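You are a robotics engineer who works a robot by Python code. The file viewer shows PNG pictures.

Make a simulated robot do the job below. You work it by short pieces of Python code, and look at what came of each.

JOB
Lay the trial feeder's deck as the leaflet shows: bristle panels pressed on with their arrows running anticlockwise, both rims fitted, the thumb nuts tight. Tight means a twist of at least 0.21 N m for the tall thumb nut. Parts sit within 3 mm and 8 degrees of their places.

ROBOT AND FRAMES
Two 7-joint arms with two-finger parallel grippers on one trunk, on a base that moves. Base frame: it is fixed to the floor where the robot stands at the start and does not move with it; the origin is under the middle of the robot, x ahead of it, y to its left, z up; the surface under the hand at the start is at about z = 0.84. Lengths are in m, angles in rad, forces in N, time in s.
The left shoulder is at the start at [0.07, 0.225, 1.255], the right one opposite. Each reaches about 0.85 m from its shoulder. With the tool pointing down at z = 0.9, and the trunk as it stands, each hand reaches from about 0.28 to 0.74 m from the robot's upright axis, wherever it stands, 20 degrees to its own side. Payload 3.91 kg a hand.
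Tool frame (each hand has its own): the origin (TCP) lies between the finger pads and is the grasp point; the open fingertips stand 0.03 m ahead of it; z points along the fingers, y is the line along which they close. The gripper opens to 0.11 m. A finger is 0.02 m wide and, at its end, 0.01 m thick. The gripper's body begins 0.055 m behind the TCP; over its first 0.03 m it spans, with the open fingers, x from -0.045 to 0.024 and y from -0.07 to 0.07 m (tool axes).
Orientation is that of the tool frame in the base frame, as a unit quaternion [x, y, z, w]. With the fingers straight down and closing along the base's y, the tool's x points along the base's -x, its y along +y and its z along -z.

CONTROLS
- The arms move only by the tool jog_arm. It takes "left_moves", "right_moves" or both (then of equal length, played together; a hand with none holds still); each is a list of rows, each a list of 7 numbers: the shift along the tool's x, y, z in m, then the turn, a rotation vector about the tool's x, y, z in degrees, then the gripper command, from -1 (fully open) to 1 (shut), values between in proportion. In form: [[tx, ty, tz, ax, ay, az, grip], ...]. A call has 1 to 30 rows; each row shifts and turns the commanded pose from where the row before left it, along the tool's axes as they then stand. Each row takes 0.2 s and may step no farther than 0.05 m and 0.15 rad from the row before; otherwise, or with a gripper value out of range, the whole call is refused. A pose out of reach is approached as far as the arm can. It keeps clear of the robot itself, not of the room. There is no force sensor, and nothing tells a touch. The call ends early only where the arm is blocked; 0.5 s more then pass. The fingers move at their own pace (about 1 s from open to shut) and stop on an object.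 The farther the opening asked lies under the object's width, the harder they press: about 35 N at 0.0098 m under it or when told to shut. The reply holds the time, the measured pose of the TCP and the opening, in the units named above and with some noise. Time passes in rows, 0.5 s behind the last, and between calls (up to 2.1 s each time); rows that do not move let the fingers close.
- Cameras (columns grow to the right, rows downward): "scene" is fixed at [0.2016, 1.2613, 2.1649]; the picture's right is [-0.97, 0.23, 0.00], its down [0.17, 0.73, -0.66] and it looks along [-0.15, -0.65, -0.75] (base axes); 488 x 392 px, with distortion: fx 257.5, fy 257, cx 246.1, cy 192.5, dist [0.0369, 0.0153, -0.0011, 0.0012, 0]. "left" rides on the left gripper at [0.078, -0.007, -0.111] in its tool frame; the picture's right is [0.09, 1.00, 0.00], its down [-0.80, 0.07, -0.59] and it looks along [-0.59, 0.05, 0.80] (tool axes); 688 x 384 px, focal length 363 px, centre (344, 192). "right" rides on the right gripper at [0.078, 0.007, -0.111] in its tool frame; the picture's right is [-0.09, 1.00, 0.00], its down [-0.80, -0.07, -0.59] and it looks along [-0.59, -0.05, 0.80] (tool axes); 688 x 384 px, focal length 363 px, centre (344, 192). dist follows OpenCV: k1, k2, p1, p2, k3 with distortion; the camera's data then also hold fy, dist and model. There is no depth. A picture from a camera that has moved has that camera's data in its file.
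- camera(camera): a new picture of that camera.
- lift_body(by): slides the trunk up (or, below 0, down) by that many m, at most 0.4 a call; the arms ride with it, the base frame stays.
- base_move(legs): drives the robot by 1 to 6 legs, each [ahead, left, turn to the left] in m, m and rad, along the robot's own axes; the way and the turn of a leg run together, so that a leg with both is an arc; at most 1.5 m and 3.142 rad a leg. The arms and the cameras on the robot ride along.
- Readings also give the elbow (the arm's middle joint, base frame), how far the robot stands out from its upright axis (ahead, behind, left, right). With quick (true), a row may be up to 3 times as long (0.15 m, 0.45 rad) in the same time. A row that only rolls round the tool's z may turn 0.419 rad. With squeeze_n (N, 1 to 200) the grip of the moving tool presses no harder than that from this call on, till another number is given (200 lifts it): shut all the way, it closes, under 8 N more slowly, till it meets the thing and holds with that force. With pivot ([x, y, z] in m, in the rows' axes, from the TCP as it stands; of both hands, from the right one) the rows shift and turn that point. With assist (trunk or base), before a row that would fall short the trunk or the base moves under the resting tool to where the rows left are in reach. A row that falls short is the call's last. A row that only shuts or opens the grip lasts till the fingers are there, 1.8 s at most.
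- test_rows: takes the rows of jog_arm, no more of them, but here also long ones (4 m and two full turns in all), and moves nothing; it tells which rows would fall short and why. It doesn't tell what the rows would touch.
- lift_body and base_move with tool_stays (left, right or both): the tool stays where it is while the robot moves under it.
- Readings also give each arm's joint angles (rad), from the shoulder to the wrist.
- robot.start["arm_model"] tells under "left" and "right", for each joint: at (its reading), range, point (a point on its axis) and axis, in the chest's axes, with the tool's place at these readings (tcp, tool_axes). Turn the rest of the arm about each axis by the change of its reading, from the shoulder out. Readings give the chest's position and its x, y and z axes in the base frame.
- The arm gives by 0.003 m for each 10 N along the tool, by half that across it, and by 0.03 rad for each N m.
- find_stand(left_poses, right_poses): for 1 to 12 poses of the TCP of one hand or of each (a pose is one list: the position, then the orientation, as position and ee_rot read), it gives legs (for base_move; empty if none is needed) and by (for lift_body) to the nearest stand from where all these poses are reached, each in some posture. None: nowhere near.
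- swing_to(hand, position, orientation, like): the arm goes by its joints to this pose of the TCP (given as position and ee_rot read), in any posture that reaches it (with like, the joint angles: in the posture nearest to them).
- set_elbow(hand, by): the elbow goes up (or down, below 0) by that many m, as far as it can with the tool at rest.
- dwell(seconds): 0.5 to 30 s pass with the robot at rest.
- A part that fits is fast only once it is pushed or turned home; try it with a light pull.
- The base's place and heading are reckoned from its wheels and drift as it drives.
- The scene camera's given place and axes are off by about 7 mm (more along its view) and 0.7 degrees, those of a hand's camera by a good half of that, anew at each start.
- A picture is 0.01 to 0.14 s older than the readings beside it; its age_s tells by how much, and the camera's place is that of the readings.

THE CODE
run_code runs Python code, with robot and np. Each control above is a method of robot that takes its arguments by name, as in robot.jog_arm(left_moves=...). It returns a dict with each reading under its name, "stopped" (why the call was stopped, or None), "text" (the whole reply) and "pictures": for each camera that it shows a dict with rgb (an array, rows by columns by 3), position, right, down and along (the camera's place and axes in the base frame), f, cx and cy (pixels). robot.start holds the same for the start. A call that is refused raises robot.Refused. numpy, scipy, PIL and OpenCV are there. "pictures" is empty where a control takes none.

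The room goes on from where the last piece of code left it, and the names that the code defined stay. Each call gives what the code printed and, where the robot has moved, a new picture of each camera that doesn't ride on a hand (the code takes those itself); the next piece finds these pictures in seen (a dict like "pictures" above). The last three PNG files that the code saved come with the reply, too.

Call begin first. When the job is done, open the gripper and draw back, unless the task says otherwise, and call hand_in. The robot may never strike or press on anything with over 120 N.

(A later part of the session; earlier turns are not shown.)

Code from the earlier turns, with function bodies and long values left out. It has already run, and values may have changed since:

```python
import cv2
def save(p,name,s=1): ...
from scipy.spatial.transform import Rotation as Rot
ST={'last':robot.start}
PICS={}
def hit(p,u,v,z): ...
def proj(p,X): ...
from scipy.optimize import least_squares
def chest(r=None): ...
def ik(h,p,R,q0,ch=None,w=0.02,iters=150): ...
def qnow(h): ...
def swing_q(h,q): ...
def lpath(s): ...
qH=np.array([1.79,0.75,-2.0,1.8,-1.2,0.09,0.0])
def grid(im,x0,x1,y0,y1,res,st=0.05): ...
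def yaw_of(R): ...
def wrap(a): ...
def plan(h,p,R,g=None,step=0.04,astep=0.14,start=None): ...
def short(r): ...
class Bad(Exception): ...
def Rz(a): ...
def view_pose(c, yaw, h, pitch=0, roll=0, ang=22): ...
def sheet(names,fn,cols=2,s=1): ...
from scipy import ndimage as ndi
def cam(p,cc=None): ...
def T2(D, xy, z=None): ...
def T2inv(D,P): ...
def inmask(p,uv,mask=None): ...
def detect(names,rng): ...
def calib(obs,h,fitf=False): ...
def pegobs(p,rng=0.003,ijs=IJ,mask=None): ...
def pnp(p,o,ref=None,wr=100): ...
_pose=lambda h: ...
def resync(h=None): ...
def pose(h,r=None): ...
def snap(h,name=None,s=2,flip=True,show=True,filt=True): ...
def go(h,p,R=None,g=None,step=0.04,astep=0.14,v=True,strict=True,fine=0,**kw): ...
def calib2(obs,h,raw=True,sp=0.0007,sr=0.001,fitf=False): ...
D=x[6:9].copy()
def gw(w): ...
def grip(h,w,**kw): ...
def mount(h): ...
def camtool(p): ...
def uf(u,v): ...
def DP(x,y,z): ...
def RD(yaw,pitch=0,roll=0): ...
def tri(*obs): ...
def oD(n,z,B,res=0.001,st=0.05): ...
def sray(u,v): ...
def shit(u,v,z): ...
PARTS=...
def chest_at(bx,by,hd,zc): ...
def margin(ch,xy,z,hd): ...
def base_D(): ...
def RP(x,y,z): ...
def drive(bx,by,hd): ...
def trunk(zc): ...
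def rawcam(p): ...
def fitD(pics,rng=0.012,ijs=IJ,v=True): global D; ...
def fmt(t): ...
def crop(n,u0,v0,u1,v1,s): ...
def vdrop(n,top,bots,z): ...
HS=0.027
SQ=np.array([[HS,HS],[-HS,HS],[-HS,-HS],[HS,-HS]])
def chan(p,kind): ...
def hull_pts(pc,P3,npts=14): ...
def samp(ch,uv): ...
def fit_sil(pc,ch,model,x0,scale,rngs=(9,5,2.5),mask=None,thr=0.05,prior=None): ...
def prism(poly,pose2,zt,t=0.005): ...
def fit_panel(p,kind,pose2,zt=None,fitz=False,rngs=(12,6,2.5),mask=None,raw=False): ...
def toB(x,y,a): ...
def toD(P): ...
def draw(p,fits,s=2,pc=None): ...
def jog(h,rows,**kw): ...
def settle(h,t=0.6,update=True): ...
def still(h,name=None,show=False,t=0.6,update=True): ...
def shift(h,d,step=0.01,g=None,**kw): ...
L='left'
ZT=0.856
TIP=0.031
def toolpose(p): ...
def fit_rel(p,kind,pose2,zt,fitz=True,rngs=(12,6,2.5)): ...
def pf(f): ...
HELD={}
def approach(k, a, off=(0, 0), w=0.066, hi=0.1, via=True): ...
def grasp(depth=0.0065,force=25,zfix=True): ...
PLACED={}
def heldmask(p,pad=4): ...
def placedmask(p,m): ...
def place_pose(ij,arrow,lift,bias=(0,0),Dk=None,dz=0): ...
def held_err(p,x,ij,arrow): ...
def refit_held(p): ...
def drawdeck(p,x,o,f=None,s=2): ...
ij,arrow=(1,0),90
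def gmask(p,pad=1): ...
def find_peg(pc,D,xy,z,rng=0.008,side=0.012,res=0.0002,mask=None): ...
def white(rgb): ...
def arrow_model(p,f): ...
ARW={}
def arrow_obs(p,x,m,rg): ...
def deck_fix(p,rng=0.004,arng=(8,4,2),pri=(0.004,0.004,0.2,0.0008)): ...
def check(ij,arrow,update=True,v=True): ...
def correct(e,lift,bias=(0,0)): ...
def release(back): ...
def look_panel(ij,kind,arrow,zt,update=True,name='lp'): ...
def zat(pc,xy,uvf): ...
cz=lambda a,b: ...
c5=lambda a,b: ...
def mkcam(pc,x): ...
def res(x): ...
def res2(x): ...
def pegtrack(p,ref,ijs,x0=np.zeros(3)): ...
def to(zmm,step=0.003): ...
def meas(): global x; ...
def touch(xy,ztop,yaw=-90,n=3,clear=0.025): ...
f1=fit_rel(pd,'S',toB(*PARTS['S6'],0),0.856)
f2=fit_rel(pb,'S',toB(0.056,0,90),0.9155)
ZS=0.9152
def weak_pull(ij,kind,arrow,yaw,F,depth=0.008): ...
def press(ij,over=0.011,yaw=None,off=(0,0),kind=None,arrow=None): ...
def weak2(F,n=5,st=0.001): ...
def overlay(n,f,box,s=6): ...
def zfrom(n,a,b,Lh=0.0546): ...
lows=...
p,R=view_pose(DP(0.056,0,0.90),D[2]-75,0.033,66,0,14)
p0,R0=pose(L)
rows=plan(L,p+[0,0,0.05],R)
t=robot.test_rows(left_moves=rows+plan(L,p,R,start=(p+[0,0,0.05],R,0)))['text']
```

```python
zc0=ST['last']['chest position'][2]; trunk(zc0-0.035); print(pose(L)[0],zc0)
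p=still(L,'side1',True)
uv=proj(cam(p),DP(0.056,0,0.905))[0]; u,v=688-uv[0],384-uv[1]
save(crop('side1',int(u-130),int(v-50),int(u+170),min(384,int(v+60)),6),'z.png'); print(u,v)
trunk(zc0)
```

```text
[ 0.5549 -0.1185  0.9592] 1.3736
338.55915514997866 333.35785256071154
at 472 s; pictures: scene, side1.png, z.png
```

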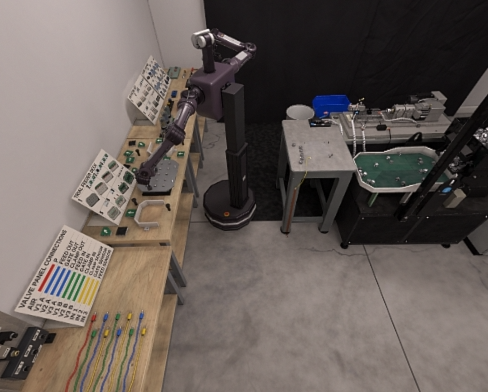

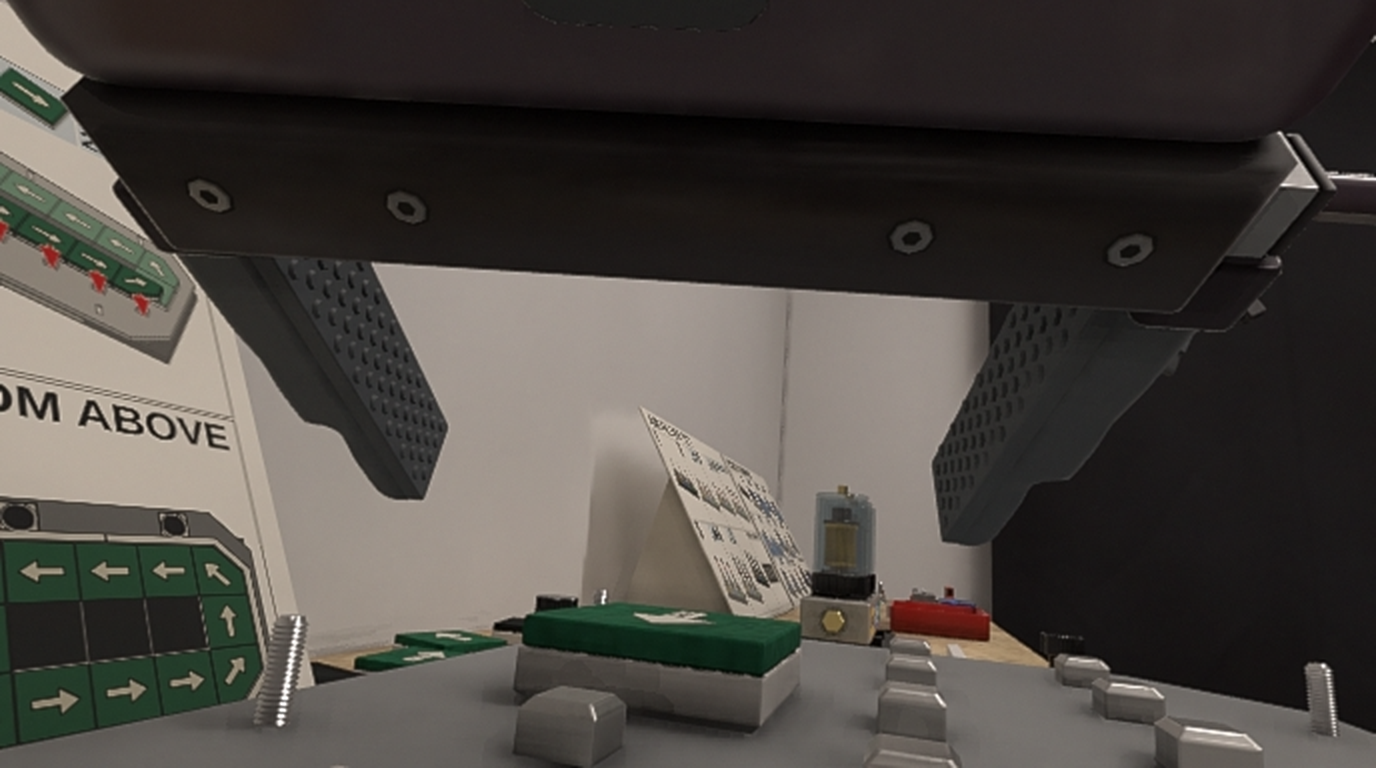

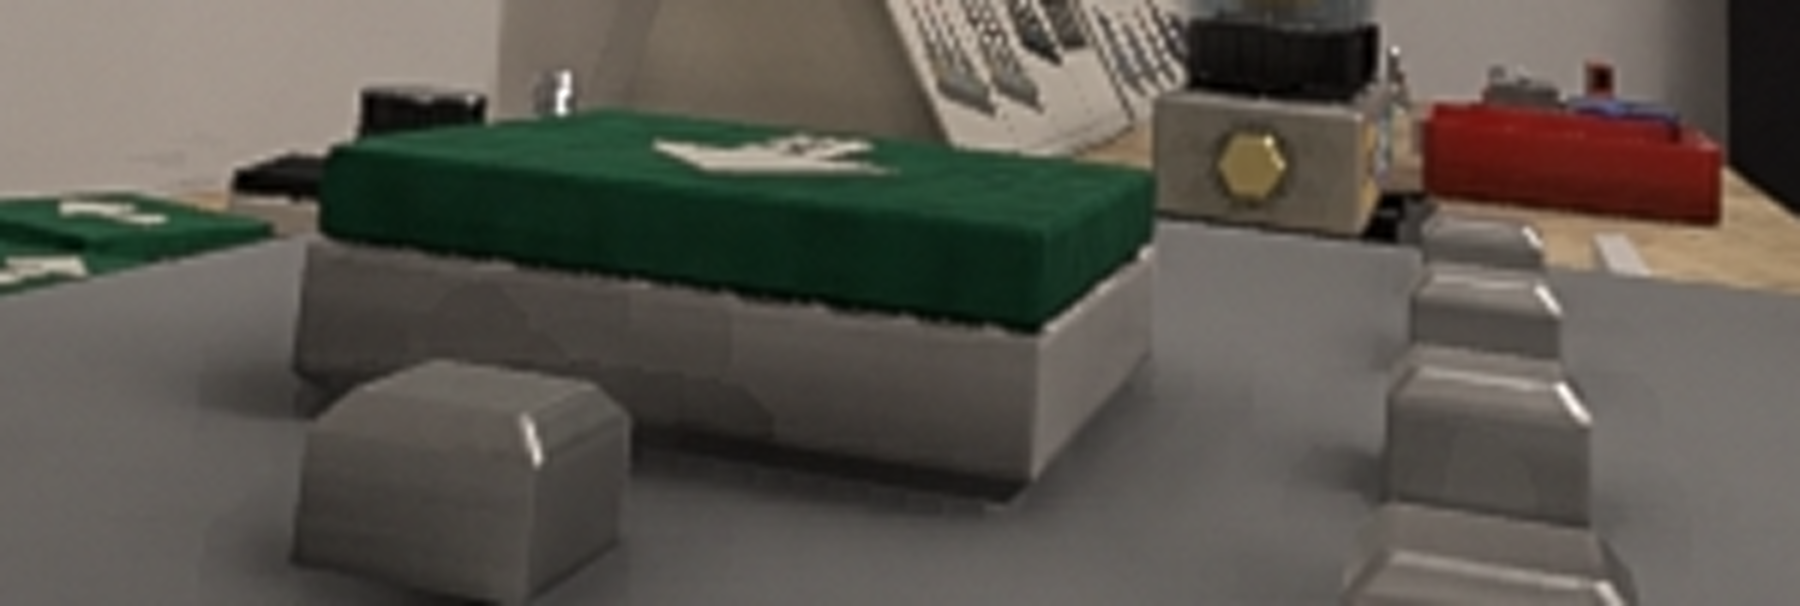

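```python
p0,R0=pose(L); go(L,p0+[0,0,0.03],R0,v=False); go(L,DP(0.056,0,1.02),RD(-90),g=gw(0.066)); settle(L)
go(L,DP(0.056,0,ZS+TIP+0.012),RD(-90),step=0.015,v=False)
e,f,o=look_panel(ij,'S',90,ZS)
go(L,np.r_[f['x'][:2],ZS+TIP-0.009],RD(-90),step=0.008,v=False); settle(L)
jog(L,[[0,0,0,0,0,0,gw(0.02)]],squeeze_n=60); settle(L,0.8,False)
e,f,o=look_panel(ij,'S',90,ZS,False); HELD['t']=f['t']; HELD['ah']=f['a']; print(e,pf(f))
ref=snap(L); ijs=[(0,0),(-1,0),(1,-1)]; x0,_=pegtrack(ref,ref,ijs); x=x0; z0=pose(L)[0][2]
def zvis():
    global x
    p=still(L,t=0.5,update=False); x,sd=pegtrack(p,ref,ijs,x0); return (x-x0)[2]*1000
for over in [0.5,3,7.5,13,0.5,7.5,13,3]:
    to(2.5); to(-over,0.002); zb=zvis(); to(0); s=[]
    for zz in np.arange(0.5,5.1,0.75):
        to(zz); s.append(round(zvis()-zb,1))
        if s[-1]>1.0: break
    print('push mm',over,'seat',round(zb,2),'released at',zz,np.array(s))
to(0)
```

```text
left [ 0.5543 -0.1722  1.02  ] dev [-1.  -1.   1.8] rdev [-0.09 -0.07 -0.19] w 0.0709 q [ 1.11  1.8  -1.47  1.9  -1.19 -0.02  0.57]
[ 0.2802  1.0008  0.3481 -0.177 ] tool [ 0.5  0.  21.9] a 179.71 n 68/69/94 rms 0.23
push mm 0.5 seat 0.03 released at 4.25 [0.  0.  0.  0.  0.  3.6]
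push mm 3 seat -0.21 released at 2.0 [0.7 0.7 1.9]
push mm 7.5 seat -0.2 released at 2.0 [0.6 0.6 1.4]
push mm 13 seat -0.29 released at 1.25 [0.4 1.1]
push mm 0.5 seat -0.06 released at 2.0 [0.4 0.8 2. ]
push mm 7.5 seat -0.2 released at 2.75 [0.1 0.9 1.  2.5]
push mm 13 seat -0.52 released at 2.0 [0.9 0.9 2.5]
push mm 3 seat -0.21 released at 2.0 [0.6 0.7 1.9]
at 530 s; pictures: scene
```

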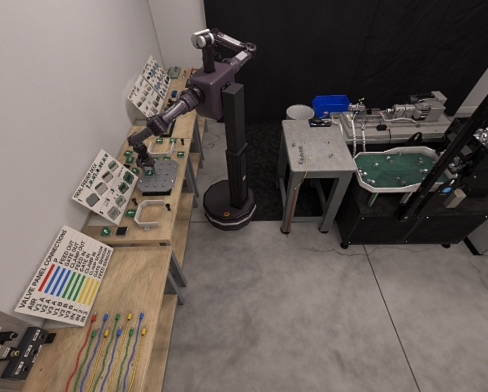

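```python
for over in [7.5,0.5,3,7.5,3]:
    to(11); settle(L,0.5,False); to(1,0.003); to(-over,0.002); zb=zvis(); to(0); s=[]
    for zz in np.arange(0.5,6.1,0.75):
        to(zz); s.append(round(zvis()-zb,1))
        if s[-1]>1.0: break
    print('push mm',over,'seat',round(zb,2),'lat',((x-x0)[:2]*1000).round(2),'released at',zz,np.array(s))
to(0)
```

```text
push mm 7.5 seat 0.03 lat [ 0.38 -0.04] released at 2.75 [0.  0.  0.  2.4]
push mm 0.5 seat 0.03 lat [0.52 0.23] released at 4.25 [0.  0.  0.  0.  0.  3.7]
push mm 3 seat 0.03 lat [0.52 0.32] released at 4.25 [0.  0.  0.2 0.  0.  4.2]
push mm 7.5 seat 0.03 lat [0.44 0.12] released at 5.0 [0.  0.  0.  0.  0.  0.2 4.1]
push mm 3 seat 0.03 lat [ 0.19 -0.46] released at 5.75 [0.  0.  0.  0.2 0.  0.  0.  3.4]
at 583 s; pictures: scene
```

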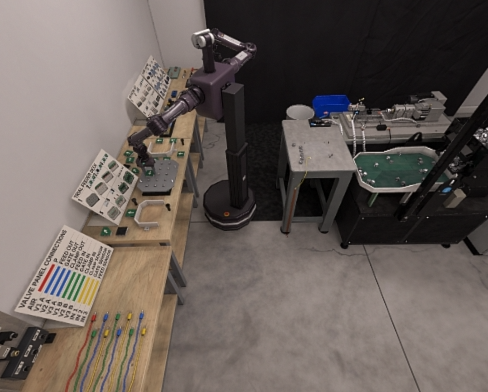

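```python
to(12); settle(L,0.5,False); to(1,0.003); to(-3,0.002); print(zvis()); to(-0.5)
jog(L,[[0,0,0,0,0,0,gw(0.064)]],squeeze_n=25); settle(L,0.6,False); shift(L,[0,0,0.02],0.007); HELD['t']=None
press((1,0),0.009); PLACED[(1,0)]=('S',90)
def check(ij,arrow,update=True,v=True,rng=0.004,arng=(8,4,2),pri=(0.004,0.004,0.2,0.0008)):
    p=still(L,'chk',update=update); f=refit_held(p)
    if f is not None and f['inl']>0.7*f['n'] and f['n']>25: HELD['t']=f['t']; HELD['ah']=f['a']
    else: print('held fit poor')
    x,o=deck_fix(p,rng,arng,pri); e=held_err(p,x,ij,arrow); HELD['last']=(p,x,o,f); HELD['dx']=(x-np.r_[D,0])*[1000,1000,1,1000]
    if v: print('err',e.round(2),'deck off',HELD['dx'].round(1),pf(f) if f else None,'lm',[a[0] for a in o])
    return e
def over(ij,arrow,lift=0.07,via=None):
    p0,R0=pose(L)
    if p0[2]<0.995: go(L,np.r_[p0[:2],1.0],R0,v=False)
    if via is not None: go(L,DP(*via,1.01),R0,v=False)
    pp,R=place_pose(ij,arrow,lift); go(L,pp,R); settle(L)
def seat(ij,arrow,deep,bias=(0,0)):
    pp,R=place_pose(ij,arrow,0.028); go(L,pp,R,step=0.015,v=False)
    e=check(ij,arrow)
    if np.abs(e[:2]).max()>4 or abs(e[3])>2: raise Bad('off')
    for it in range(3):
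        correct(e,20.5,bias); e=check(ij,arrow)
        if np.abs(e[:2]-bias).max()<0.8 and abs(e[3])<0.6: break
    ims=[drawdeck(*HELD['last'],s=1)]
    depth=31.1-HELD['t'][2]*1000; goal=-2.0 if deep else depth-0.5
    correct(e,goal,bias); e=check(ij,arrow,False); ims.append(drawdeck(*HELD['last'],s=1))
    d2=31.1-HELD['t'][2]*1000
    if e[2]>max(goal,0)+2.5 or abs(d2-depth)>1.5: sheet(ims,'sheet.png'); raise Bad('not down')
    HELD['ims2']=ims
    if deep: shift(L,[0,0,0.001])
    jog(L,[[0,0,0,0,0,0,gw(0.063)]]); settle(L,0.6,False); shift(L,[0,0,0.024],0.008); HELD['t']=None
def finish(ij,arrow,kind,off=(0,0)):
    p=still(L,'rest'); HELD['ims2'].append(np.ascontiguousarray(p['rgb'][::-1,::-1]))
    p=press(ij,0.009,off=off); PLACED[ij]=(kind,arrow); HELD['ims2'].append(np.ascontiguousarray(p['rgb'][::-1,::-1]))
    sheet(HELD['ims2'],'sheet.png')
def travel(k,yaw,z=1.0):
    p0,R0=pose(L)
    if p0[2]<z-0.005: go(L,np.r_[p0[:2],z],R0,v=False)
    go(L,DP(*PARTS[k],z),RD(yaw),g=gw(0.066))
travel('S2',92)
f=approach('S2',180,hi=0.07); f=grasp(0.0055); sheet(HELD['ims'],'z.png')
```

```text
0.027509372251181483
press: top read 0.9144 give 8.2
left [ 0.7159 -0.4307  1.    ] dev [ 1.9 -2.5 -0.1] rdev [ 0.05 -0.25  0.01] w 0.0664 q [ 1.44  0.71 -1.72  0.74 -1.32  0.1  -2.58]
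S2 hi [  0.2752  -0.2083 -86.7394] tool [ -4.1   2.3 101.4] a -178.87 n 68/68/68 rms 0.35
S2 lo [  0.2745  -0.2093 -86.6589] 0.856 tool [ 1.4  0.3 43.7] a -179.64 n 87/87/87 rms 0.22
held w 0.0541 0.0541 dev [ 0.9 -1.5 -0.6] tool [-0.2  0.  25.5] a 179.74 n 62/68/93 rms 0.39
at 615 s; pictures: scene, z.png
```

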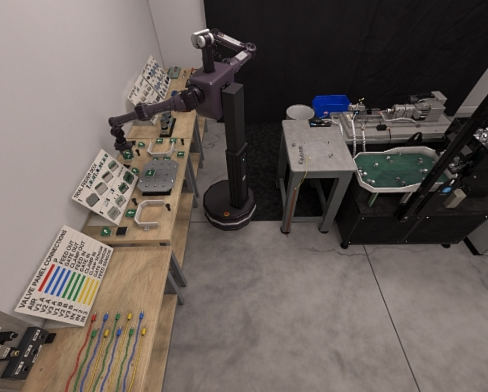

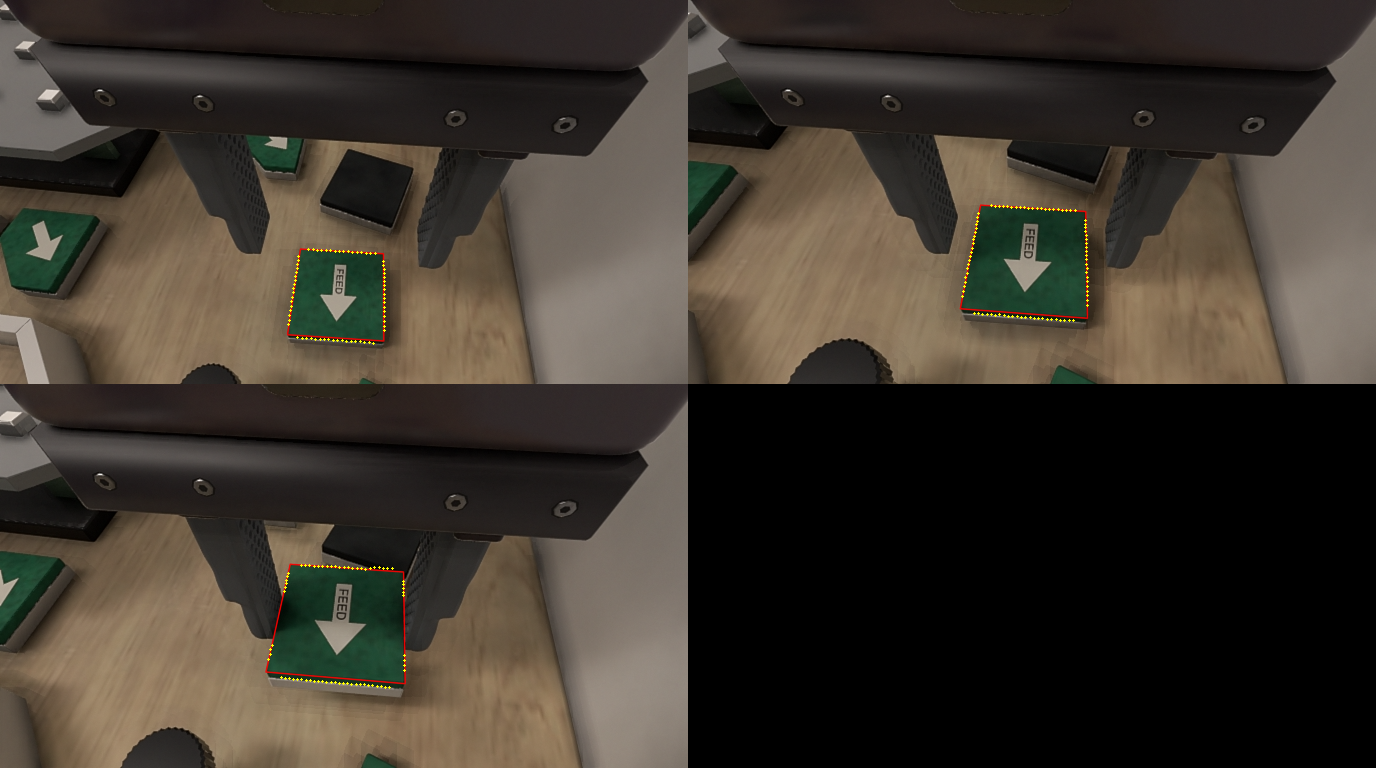

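```python
def check(ij,arrow,update=True,v=True,rng=0.004,arng=(8,4,2),pri=(0.004,0.004,0.2,0.0008)):
    p=still(L,'chk',update=update); f=refit_held(p); HELD['slip']=(f['t']-HELD['t'])*1000 if f else np.zeros(3)
    x,o=deck_fix(p,rng,arng,pri); e=held_err(p,x,ij,arrow); HELD['last']=(p,x,o,f); HELD['dx']=(x-np.r_[D,0])*[1000,1000,1,1000]
    if v: print('err',e.round(2),'deck off',HELD['dx'].round(1),'slip',HELD['slip'].round(1),'%d/%d'%(f['inl'],f['n']) if f else None,'lm',[a[0] if len(a)==2 else (a[0],a[2],a[3]) for a in o])
    return e
def seat(ij,arrow,deep,bias=(0,0)):
    pp,R=place_pose(ij,arrow,0.028); go(L,pp,R,step=0.015,v=False)
    e=check(ij,arrow)
    if np.abs(e[:2]).max()>4 or abs(e[3])>2: save(drawdeck(*HELD['last']),'z.png'); raise Bad('off')
    for it in range(3):
        correct(e,20.5,bias); e=check(ij,arrow)
        if np.abs(e[:2]-bias).max()<0.8 and abs(e[3])<0.6: break
    ims=[drawdeck(*HELD['last'],s=1)]; HELD['ims2']=ims
    depth=31.1-HELD['t'][2]*1000; goal=-2.0 if deep else depth-0.5
    correct(e,goal,bias); e=check(ij,arrow,False); ims.append(drawdeck(*HELD['last'],s=1))
    give=(_pose(L)[0][2]-pose(L)[0][2])*1000; print('give',round(give,1))
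    if give>(4.5 if deep else 3) or HELD['slip'][2]<-2: sheet(ims,'sheet.png'); raise Bad('not down')
    letgo(deep)
def letgo(deep):
    if deep: shift(L,[0,0,0.001])
    jog(L,[[0,0,0,0,0,0,gw(0.063)]]); settle(L,0.6,False); shift(L,[0,0,0.024],0.008); HELD['t']=None
over((1,1),90,via=(0.15,-0.16)); seat((1,1),90,True,(0,0.3)); finish((1,1),90,'S')
```

```text
left [ 0.568  -0.1177  1.0107] dev [-0.8 -0.1 -0.7] rdev [ 0.05 -0.25 -0.13] w 0.0541 q [ 1.48  1.87 -1.8   1.77 -1.25 -0.04  0.36]
err [ 0.43 -0.02 28.21  0.04] deck off [ 0.6  0.2  0.2 -1.9] slip [ 0.2 -0.  -0.2] 52/54 lm [(0, 1), (-1, 1), (-1, 0), ((1, 0), 21, 0.34)]
err [ 1.   -0.43 21.11 -0.12] deck off [ 0.   1.5  0.5 -1.8] slip [ 0.3 -0.  -0.4] 50/53 lm [(0, 1), (-1, 1), (-1, 0), ((1, 0), 26, 0.34)]
err [-0.52  0.3  19.91 -0.06] deck off [ 0.5  0.2  0.4 -1. ] slip [ 0.3 -0.  -0.5] 49/50 lm [(0, 1), (-1, 1), (-1, 0), ((1, 0), 26, 0.34)]
err [ 0.36  0.21  0.12 -0.04] deck off [ 1.2  0.1  0.3 -0.3] slip [ 0.6  0.  -1.5] 45/45 lm [(0, 1), (-1, 1), (-1, 0), ((1, 0), 11, 0.45)]
give 0.7
press: top read 0.9149 give 8.7
at 643 s; pictures: scene, sheet.png
```

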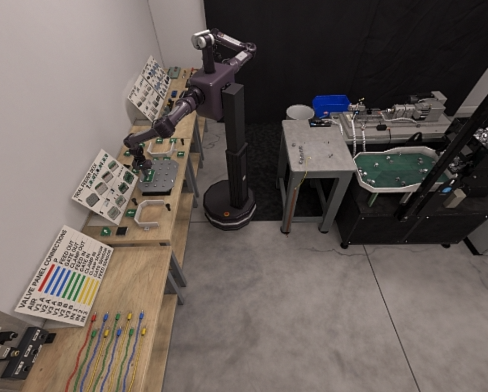

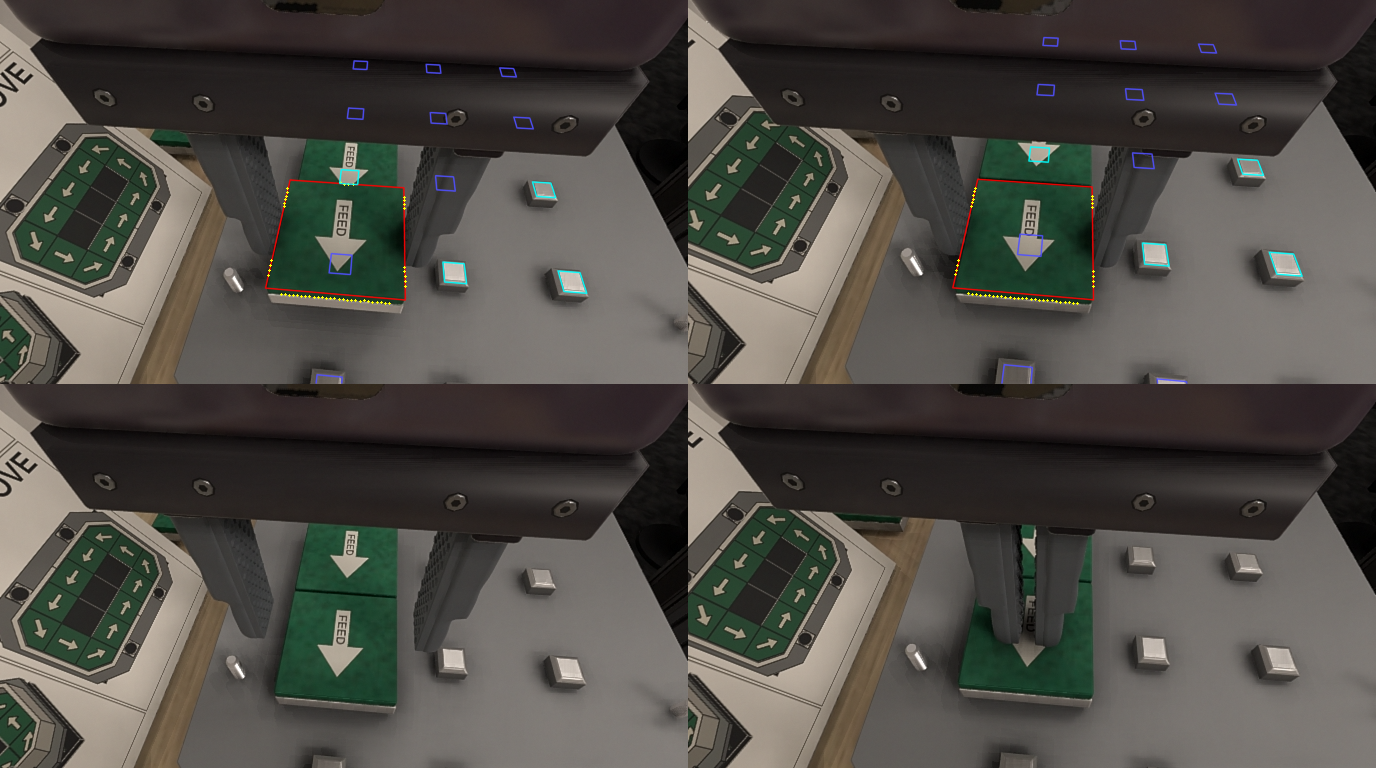

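```python
travel('S7',180)
f=approach('S7',180,hi=0.07); f=grasp(0.0055); sheet(HELD['ims'],'z.png')
over((1,-1),90); seat((1,-1),90,True,(0,-0.3)); finish((1,-1),90,'S')
```

```text
left [ 0.3337 -0.4     1.    ] dev [-0.6 -0.5 -1.6] rdev [-0.03 -0.23 -0.28] w 0.0656 q [ 1.4   1.04 -1.85  2.38 -1.33 -0.37  0.2 ]
S7 hi [-0.1015 -0.274  -0.1367] tool [ -0.4  -1.3 100.6] a -179.87 n 69/69/69 rms 0.12
S7 lo [-0.1026 -0.2746 -0.241 ] 0.8561 tool [-0.5 -1.1 43. ] a 179.98 n 86/86/86 rms 0.17
held w 0.054 0.054 dev [-0.8 -0.1  0.1] tool [ 2.   0.2 23.1] a 179.72 n 47/69/94 rms 0.62
left [ 0.5399 -0.2283  1.0083] dev [-1.4 -0.2 -0.6] rdev [ 0.09  0.07 -0.15] w 0.054 q [ 1.42  1.67 -1.75  1.94 -1.25 -0.11  0.73]
err [ 0.66 -0.8  28.17  0.18] deck off [0.7 0.9 0.3 0.5] slip [-0.6 -0.2  1.2] 68/68 lm [(0, -1), (-1, -1), (-1, -2), ((1, 0), 11, 0.43)]
err [-0.26 -0.56 20.9   0.14] deck off [ 1.8  0.8  0.2 -0.6] slip [-0.6 -0.1  1.3] 68/68 lm [(0, -1), (-1, -1), (-1, -2), ((1, 0), 12, 0.31)]
err [0.31 0.86 0.66 0.22] deck off [-0.4  1.   0.2 -0.3] slip [ 0.  -0.2  0.3] 42/42 lm [(0, -1), (-1, -1), (-1, -2), ((1, 0), 15, 0.34)]
give 3.4
press: top read 0.9150 give 8.8
at 678 s; pictures: scene, z.png, sheet.png
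```

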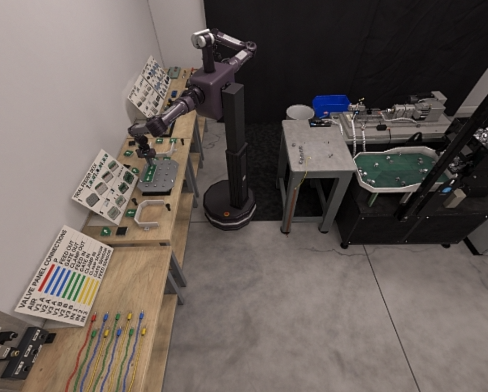

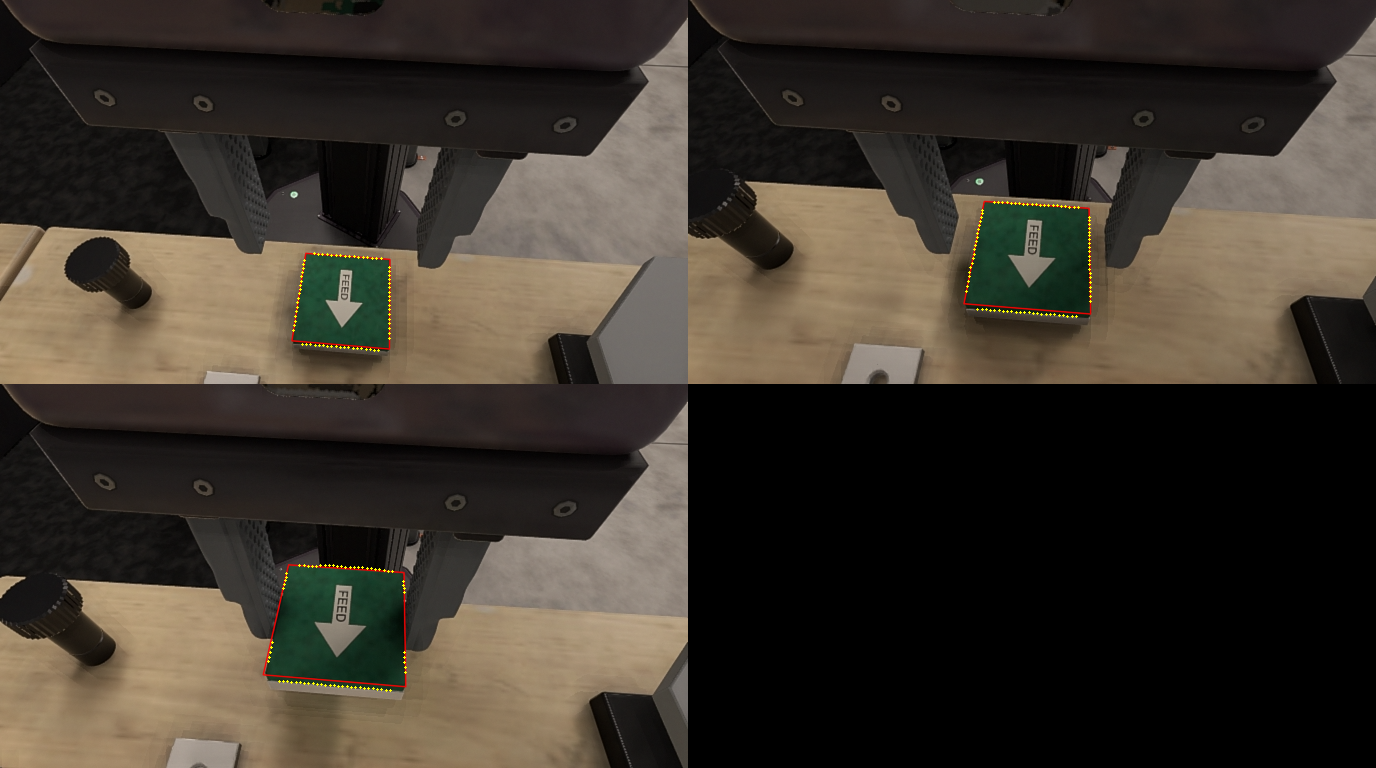

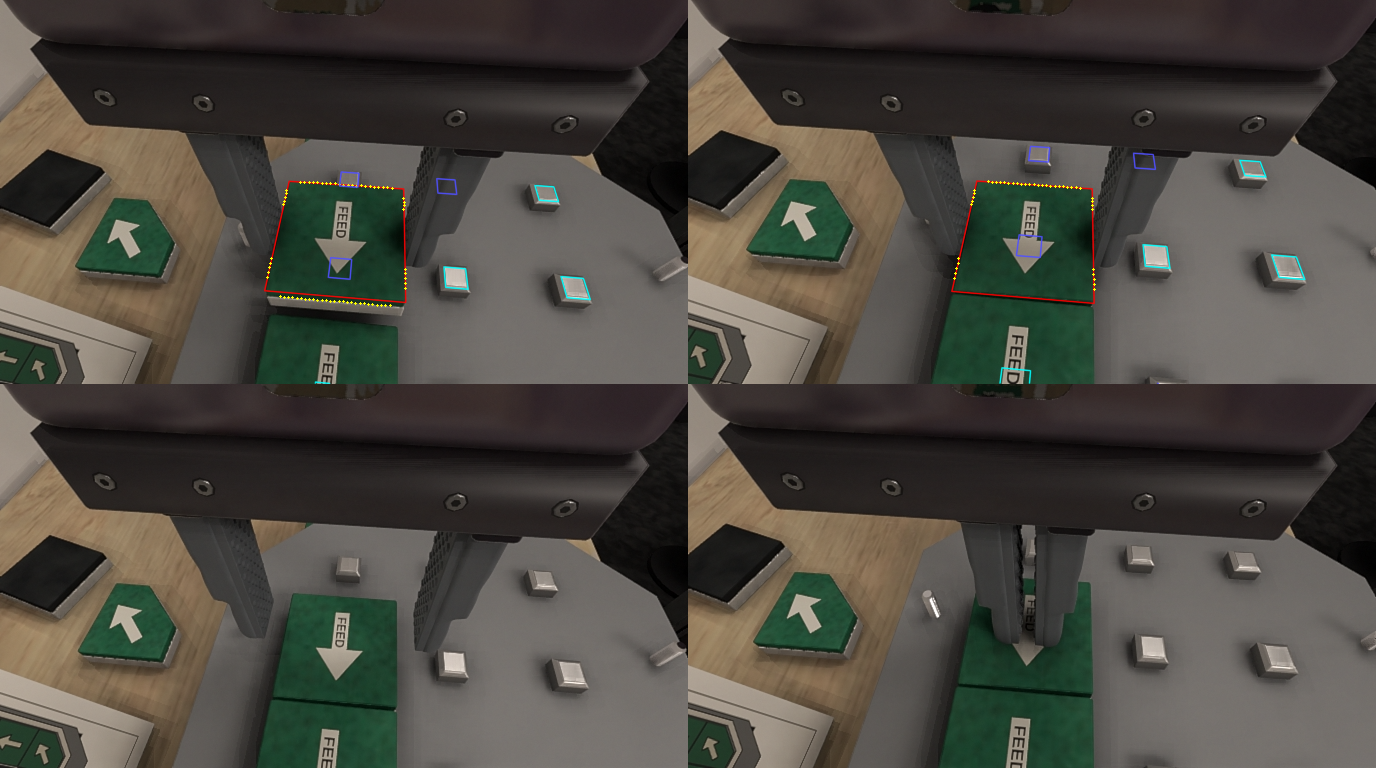

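```python
def fit_arrow(p,kind,x0,rngs=(6,3,2)):
    pc=cam(p); ch=white(p['rgb']); m=gmask(p); P,Nn=ARW[kind]; Tn=np.c_[-Nn[:,1],Nn[:,0]]; x=np.array(x0,float)
    for rg in rngs:
        pj=lambda Q,x=x:proj(pc,T2(x[:3],Q,x[3]))
        uv=pj(P); t=pj(P+Tn*0.001)-uv; N=np.c_[t[:,1],-t[:,0]]; N/=np.linalg.norm(N,axis=1)[:,None]; N*=np.sign(((pj(P+Nn*0.001)-uv)*N).sum(1))[:,None]
        ss=np.arange(-rg-1,rg+1.01,0.25); g=-ndi.gaussian_filter1d(samp(ch,uv[:,None]+ss[None,:,None]*N[:,None]),2.5,axis=1,order=1)*4; g[:,:4]=0;g[:,-4:]=0
        tg=uv+ss[g.argmax(1)][:,None]*N; ok=(g.max(1)>0.1)&inmask(pc,tg,m)
        s=least_squares(lambda x:((pj(P,x)-tg)*N).sum(1)[ok],x,loss='soft_l1',f_scale=0.5,x_scale=[.001,.001,1,.002]); x=s.x
    tp,tR=toolpose(p); return dict(x=x,t=tR.inv().apply(np.r_[x[:2],x[3]]-tp),a=wrap(x[2]-yaw_of(tR)),n=int(ok.sum()),N=len(ok),inl=int((np.abs(s.fun)<0.8).sum()),rms=float(s.fun.std()))
for n in ['ap1','held','chk']:
    p=PICS[n]; tp,tR=toolpose(p); c=tp+tR.apply([0.001,0,0.043 if n=='ap1' else 0.025]); print(n,pf(fit_arrow(p,'S',[c[0],c[1],yaw_of(tR)+180,c[2]])))
travel('C2',90)
f=approach('C2',-90,off=(0,0.013),hi=0.07); ARW['C']=arrow_model(PICS['ap1'],f)
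f=grasp(0.0055); print(pf(fit_arrow(PICS['held'],'C',f['x']))); sheet(HELD['ims'],'z.png')
```

```text
ap1 tool [ 0.1 -1.3 41.8] a -179.92 n 32/32/32 rms 0.16
held tool [ 1.6 -0.  24.1] a 179.91 n 32/32/32 rms 0.18
chk tool [ 1.5 -0.1 24.3] a 179.74 n 32/32/32 rms 0.16
left [ 0.521  -0.3731  1.    ] dev [ 1.2 -2.4 -0.3] rdev [0.09 0.07 0.13] w 0.0664 q [ 1.43  1.24 -1.75  1.89 -1.29 -0.15 -2.04]
C2 hi [ 0.072  -0.2024 -0.052 ] tool [ 12.8   1.3 100.8] a -90.28 n 60/67/67 rms 0.39
C2 lo [ 0.0738 -0.2035 -0.425 ] 0.8554 tool [13.  -0.7 43.5] a -90.01 n 80/83/83 rms 0.35
arrow corners [[16.6, -8.5], [13.7, 9.8], [8.2, 4.9], [-5.6, 18.5], [-10.5, 14.2], [3.0, -0.4], [-1.8, -6.0]]
held w 0.0537 0.0537 dev [ 2.2 -0.3  1.1] tool [14.5  0.1 24.4] a -91.29 n 65/69/91 rms 0.43
tool [14.2  0.1 25.9] a -90.69 n 33/33/33 rms 0.08
at 694 s; pictures: scene, z.png
```

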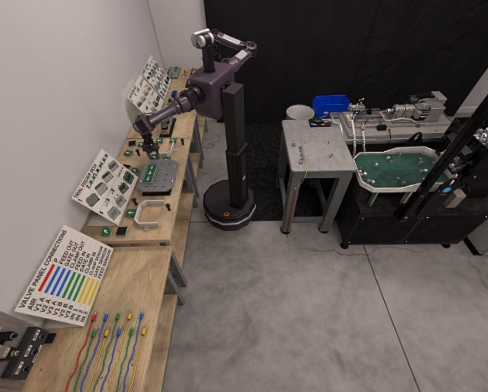

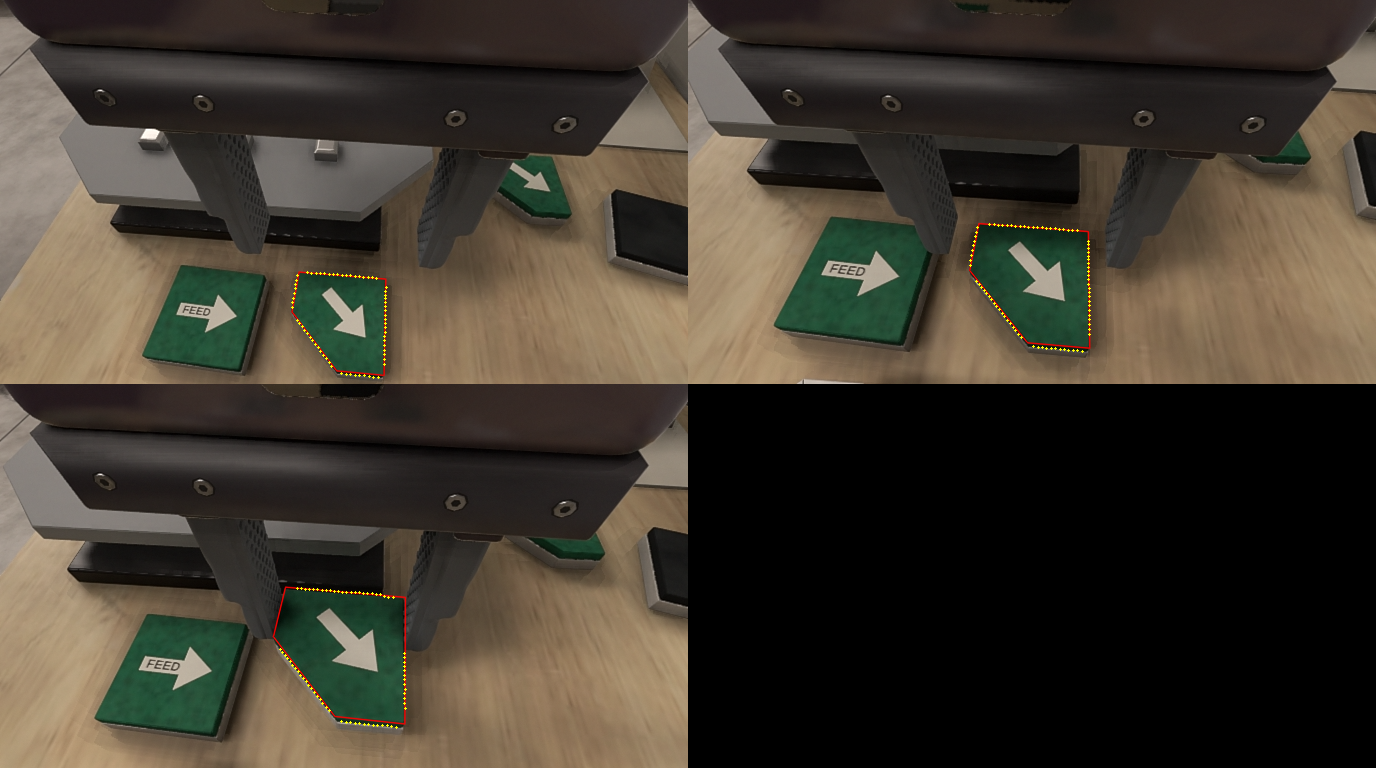

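```python
def cpoly(ch): return np.array([[HS,HS],[-HS,HS],[-HS,-HS+ch],[-HS+ch,-HS],[HS,-HS]])
chs=[]
for n,P,z in [('ap0',HELD['P'][:3],ZT),('ap1',HELD['P'][:3],ZT),('p1',toB(*PARTS['C1'],0),ZT),('p2',toB(*PARTS['C1'],0),ZT),('p2',toB(*PARTS['C2'],0),ZT)]:
    p=PICS[n]; g=fit_sil(cam(p),chan(p,'C'),lambda x:prism(cpoly(x[4]),x[:3],x[3]),np.r_[P,z,0.029],[.001,.001,1,.002,.001],(10,5,2.5),gmask(p)); print(n,toD(g['x'][:3]),g['x'][3:],g['inl'],g['n'],g['rms']); chs.append(g['x'][4])
CH=float(np.median(chs)); CO=cpoly(CH); print(CH)
f=fit_rel(PICS['ap1'],'C',HELD['P'][:3],ZT); print(pf(f)); ARW['C']=arrow_model(PICS['ap1'],f)
f=refit_held(PICS['held']); print(pf(f)); fa=fit_arrow(PICS['held'],'C',f['x']); print(pf(fa))
```

```text
ap0 [ 0.0719 -0.2031  0.0393] [0.8578 0.0295] 66 66 0.16482008217673252
ap1 [ 0.0737 -0.2038 -0.2815] [0.8559 0.0296] 82 82 0.18258839831007273
p1 [ 0.2016 -0.0887  0.1392] [0.8535 0.0294] 50 50 0.14035233012721018
p2 [ 0.1998 -0.0893  0.5601] [0.8583 0.0299] 41 41 0.1694665951189686
p2 [ 0.0725 -0.2017  0.2226] [0.8579 0.0296] 57 57 0.16776318890056938
0.02955164147949663
tool [13.3 -0.5 43. ] a -89.87 n 82/82/82 rms 0.18
arrow corners [[16.6, -8.5], [13.7, 9.9], [8.3, 5.0], [-5.3, 18.5], [-10.2, 14.4], [3.1, -0.2], [-1.7, -5.9]]
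tool [14.8  0.3 23.8] a -90.80 n 67/70/91 rms 0.29
tool [14.5  0.2 25.6] a -90.57 n 33/33/33 rms 0.07
at 694 s; pictures: none, as the robot has not moved
```

```python
def fit_joint(p,kind,x4):
    pc=cam(p); m=gmask(p); poly=CO if kind=='C' else SQ; x=np.r_[x4,0,0]; chs=chan(p,kind); chw=white(p['rgb'])
    def W(x,Q3): return np.r_[x[:2],x[3]]+(Rot.from_rotvec(np.radians([x[4],x[5],0]))*Rz(x[2])).apply(Q3)
    V=np.r_[np.c_[poly,np.zeros(len(poly))],np.c_[poly,np.full(len(poly),-0.005)]]
    for rg in (5,3,2):
        hp=hull_pts(pc,W(x,V)); Q=np.array([V[a]*(1-t)+V[b]*t for a,b,t,n in hp]); N=np.array([h[3] for h in hp]); G=[(Q,N,chs,0.05,1.0)]
        if kind in ARW:
            P,Nn=ARW[kind]; P3=np.c_[P,np.zeros(len(P))]; pj=lambda d:proj(pc,W(x,P3+np.c_[d,np.zeros(len(P))]))
            uv=pj(Nn*0); t=pj(np.c_[-Nn[:,1],Nn[:,0]]*0.001)-uv; N=np.c_[t[:,1],-t[:,0]]; N/=np.linalg.norm(N,axis=1)[:,None]; N*=np.sign(((pj(Nn*0.001)-uv)*N).sum(1))[:,None]; G.append((P3,N,chw,0.1,2.0))
        E=[]
        for Q,N,ch,thr,w in G:
            uv=proj(pc,W(x,Q)); ss=np.arange(-rg-1,rg+1.01,0.25); g=-ndi.gaussian_filter1d(samp(ch,uv[:,None]+ss[None,:,None]*N[:,None]),2.5,axis=1,order=1)*4; g[:,:4]=0;g[:,-4:]=0
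            tg=uv+ss[g.argmax(1)][:,None]*N; ok=(g.max(1)>thr)&inmask(pc,tg,m); E.append((Q[ok],N[ok],tg[ok],np.full(ok.sum(),w)))
        Q,N,tg,w=[np.concatenate(a) for a in zip(*E)]
        s=least_squares(lambda x:np.r_[((proj(pc,W(x,Q))-tg)*N).sum(1)*w,x[4:]*0.5],x,loss='cauchy',f_scale=0.7,x_scale=[.001,.001,1,.002,1,1]); x=s.x
    tp,tR=toolpose(p); e=s.fun[:-2]/w
    return dict(x=x[:4],tilt=tR.inv().apply([x[4],x[5],0])[:2],t=tR.inv().apply(np.r_[x[:2],x[3]]-tp),a=wrap(x[2]-yaw_of(tR)),n=len(e),N=len(e),inl=int((np.abs(e)<0.8).sum()),rms=float(np.sqrt(np.mean(np.minimum(e**2,1)))),tgt=tg,P3=W(x,V))
def refit_held(p):
    tp,tR=toolpose(p); c=tp+tR.apply(HELD['t']); return fit_joint(p,HELD['kind'],np.r_[c[:2],yaw_of(tR)+HELD['ah'],c[2]])
_grasp=grasp
def grasp(depth=0.0055,force=25):
    _grasp(depth,force); f=refit_held(PICS['held']); HELD['t']=f['t']; HELD['ah']=f['a']; print('joint',pf(f),'tilt',f['tilt'].round(1)); return f
f=refit_held(PICS['held']); print(pf(f),f['tilt']); HELD['t']=f['t']; HELD['ah']=f['a']
over((1,2),180); seat((1,2),180,True,(0,0.3)); finish((1,2),180,'C')
```

```text
tool [14.6  0.2 25.2] a -90.03 n 97/103/103 rms 0.32 [-1.0106 -2.2534]
left [ 0.578  -0.0777  1.0104] dev [ 1.  -1.3  0.4] rdev [ 0.41  0.03 -0.22] w 0.0537 q [ 1.38  1.88 -1.73  1.66 -1.23  0.02  0.25]
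err [ 1.1  -1.59 28.28 -0.61] deck off [ 0.6  0.6  0.5 -1.4] slip [ 0.  -0.1 -0.1] 86/88 lm [(0, 2), (-1, 2), (-1, 1), ((1, 1), 23, 0.29)]
err [-0.96  0.12 19.94  0.35] deck off [1.2 1.1 0.4 0.8] slip [ 0.1 -0.1 -0.1] 81/82 lm [(0, 2), (-1, 2), (-1, 1), ((1, 1), 30, 0.27)]
err [ 0.64  0.12 20.14 -0.08] deck off [ 0.8  2.4  0.3 -0.2] slip [ 0.1 -0.1 -0.1] 81/83 lm [(0, 2), (-1, 2), (-1, 1), ((1, 1), 30, 0.3)]
err [ 0.48  0.02  0.46 -0.23] deck off [ 1.4  0.3  0.7 -0.4] slip [ 0.1 -0.1 -0.2] 79/79 lm [(0, 2), (-1, 2), (-1, 1), ((1, 1), 27, 0.3)]
give 1.8
press: top read 0.9149 give 8.7
at 718 s; pictures: scene, sheet.png
```

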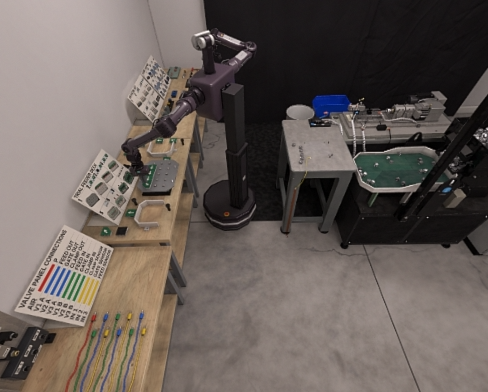

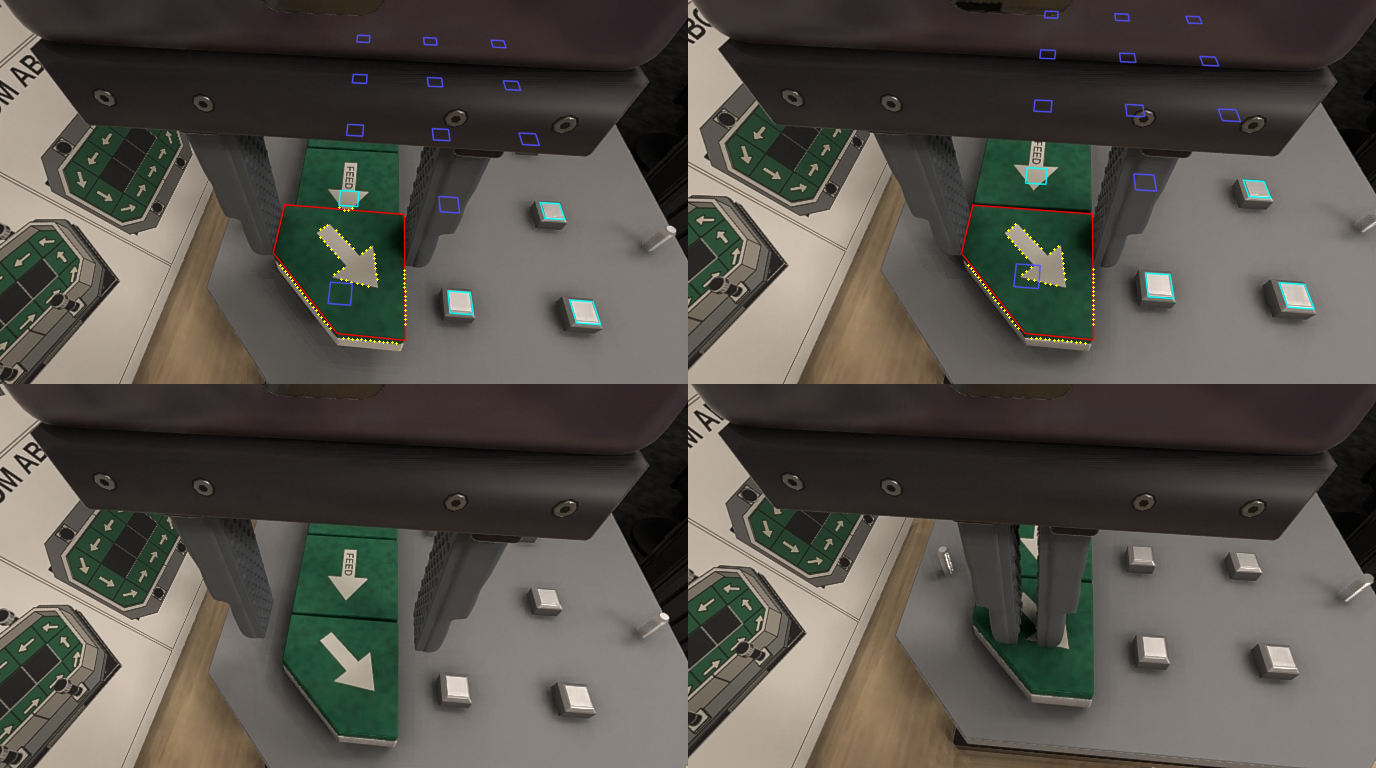

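```python
def reach(xy,z,yaw,zc=None):
    c,C=chest(); c=c.copy()
    if zc: c[2]=zc
    q,e,m,el=ik('left',DP(*xy,z),RD(yaw),np.r_[qH[:6],0],(c,C),iters=40); return 'm%.2f j4 %.2f j7 %.2f'%(m,q[3],q[6]) if e<1e-3 else '   --  %.3f        '%e
print(chest()[0],base_D())
for k,xy,yaw in [('C3',(0.246,-0.402),180),('K1',PARTS['K1'],-102),('K2',PARTS['K2'],-77),('S3',PARTS['S3'],-105),('S4',PARTS['S4'],-90),('S5',PARTS['S5'],-90),('C1',PARTS['C1'],-90)]:
    print(k,[reach(xy,0.881,yaw,zc) for zc in (1.374,1.33,1.28)],[reach(xy,0.99,yaw,zc) for zc in (1.33,1.28)])
```

```text
[-0.0047 -0.3632  1.3633] [ -0.4486  -0.3227 -27.003 ]
C3 ['   --  0.107        ', 'm0.00 j4 0.37 j7 -0.36', 'm0.25 j4 0.47 j7 -0.57'] ['m0.28 j4 0.63 j7 -0.59', 'm0.24 j4 0.73 j7 -0.56']
K1 ['m0.08 j4 0.33 j7 0.62', 'm0.37 j4 0.42 j7 0.32', 'm0.31 j4 0.59 j7 0.25'] ['m0.22 j4 0.74 j7 0.27', 'm0.16 j4 0.81 j7 0.28']
K2 ['   --  0.222        ', '   --  0.224        ', '   --  0.224        '] ['   --  0.215        ', '   --  0.203        ']
S3 ['   --  0.181        ', '   --  0.118        ', '   --  0.042        '] ['m0.00 j4 0.44 j7 0.64', 'm0.02 j4 0.51 j7 0.57']
S4 ['m0.37 j4 0.99 j7 1.20', 'm0.33 j4 1.13 j7 1.30', 'm0.31 j4 1.26 j7 1.39'] ['m0.29 j4 1.38 j7 1.48', 'm0.28 j4 1.44 j7 1.52']
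S5 ['m0.36 j4 1.42 j7 1.52', 'm0.34 j4 1.54 j7 1.63', 'm0.32 j4 1.66 j7 1.74'] ['m0.32 j4 1.77 j7 1.83', 'm0.31 j4 1.84 j7 1.88']
C1 ['m0.49 j4 1.03 j7 0.54', 'm0.41 j4 1.15 j7 0.57', 'm0.31 j4 1.26 j7 0.59'] ['m0.19 j4 1.34 j7 0.61', 'm0.09 j4 1.38 j7 0.62']
at 718 s; pictures: none, as the robot has not moved
```

```python
PARTS['C1']=(0.201,-0.0885)
p0,R0=pose(L); go(L,np.r_[p0[:2],1.0],R0,v=False); go(L,DP(0.10,-0.08,1.0),RD(-90),g=gw(0.066))
travel('C1',-90); p=still(L,'c1v',True)
```

```text
left [ 0.5774 -0.2605  1.    ] dev [ 0.7 -2.2 -2. ] rdev [ 0.16 -0.02  0.38] w 0.0663 q [ 1.27  1.5  -1.59  1.77 -1.26 -0.09  0.73]
left [ 0.6732 -0.2935  1.    ] dev [ 3.2 -0.3 -1.6] rdev [ 0.16 -0.02  0.38] w 0.0663 q [ 1.35  1.22 -1.62  1.28 -1.3  -0.01  0.54]
at 724 s; pictures: scene, c1v.png
```

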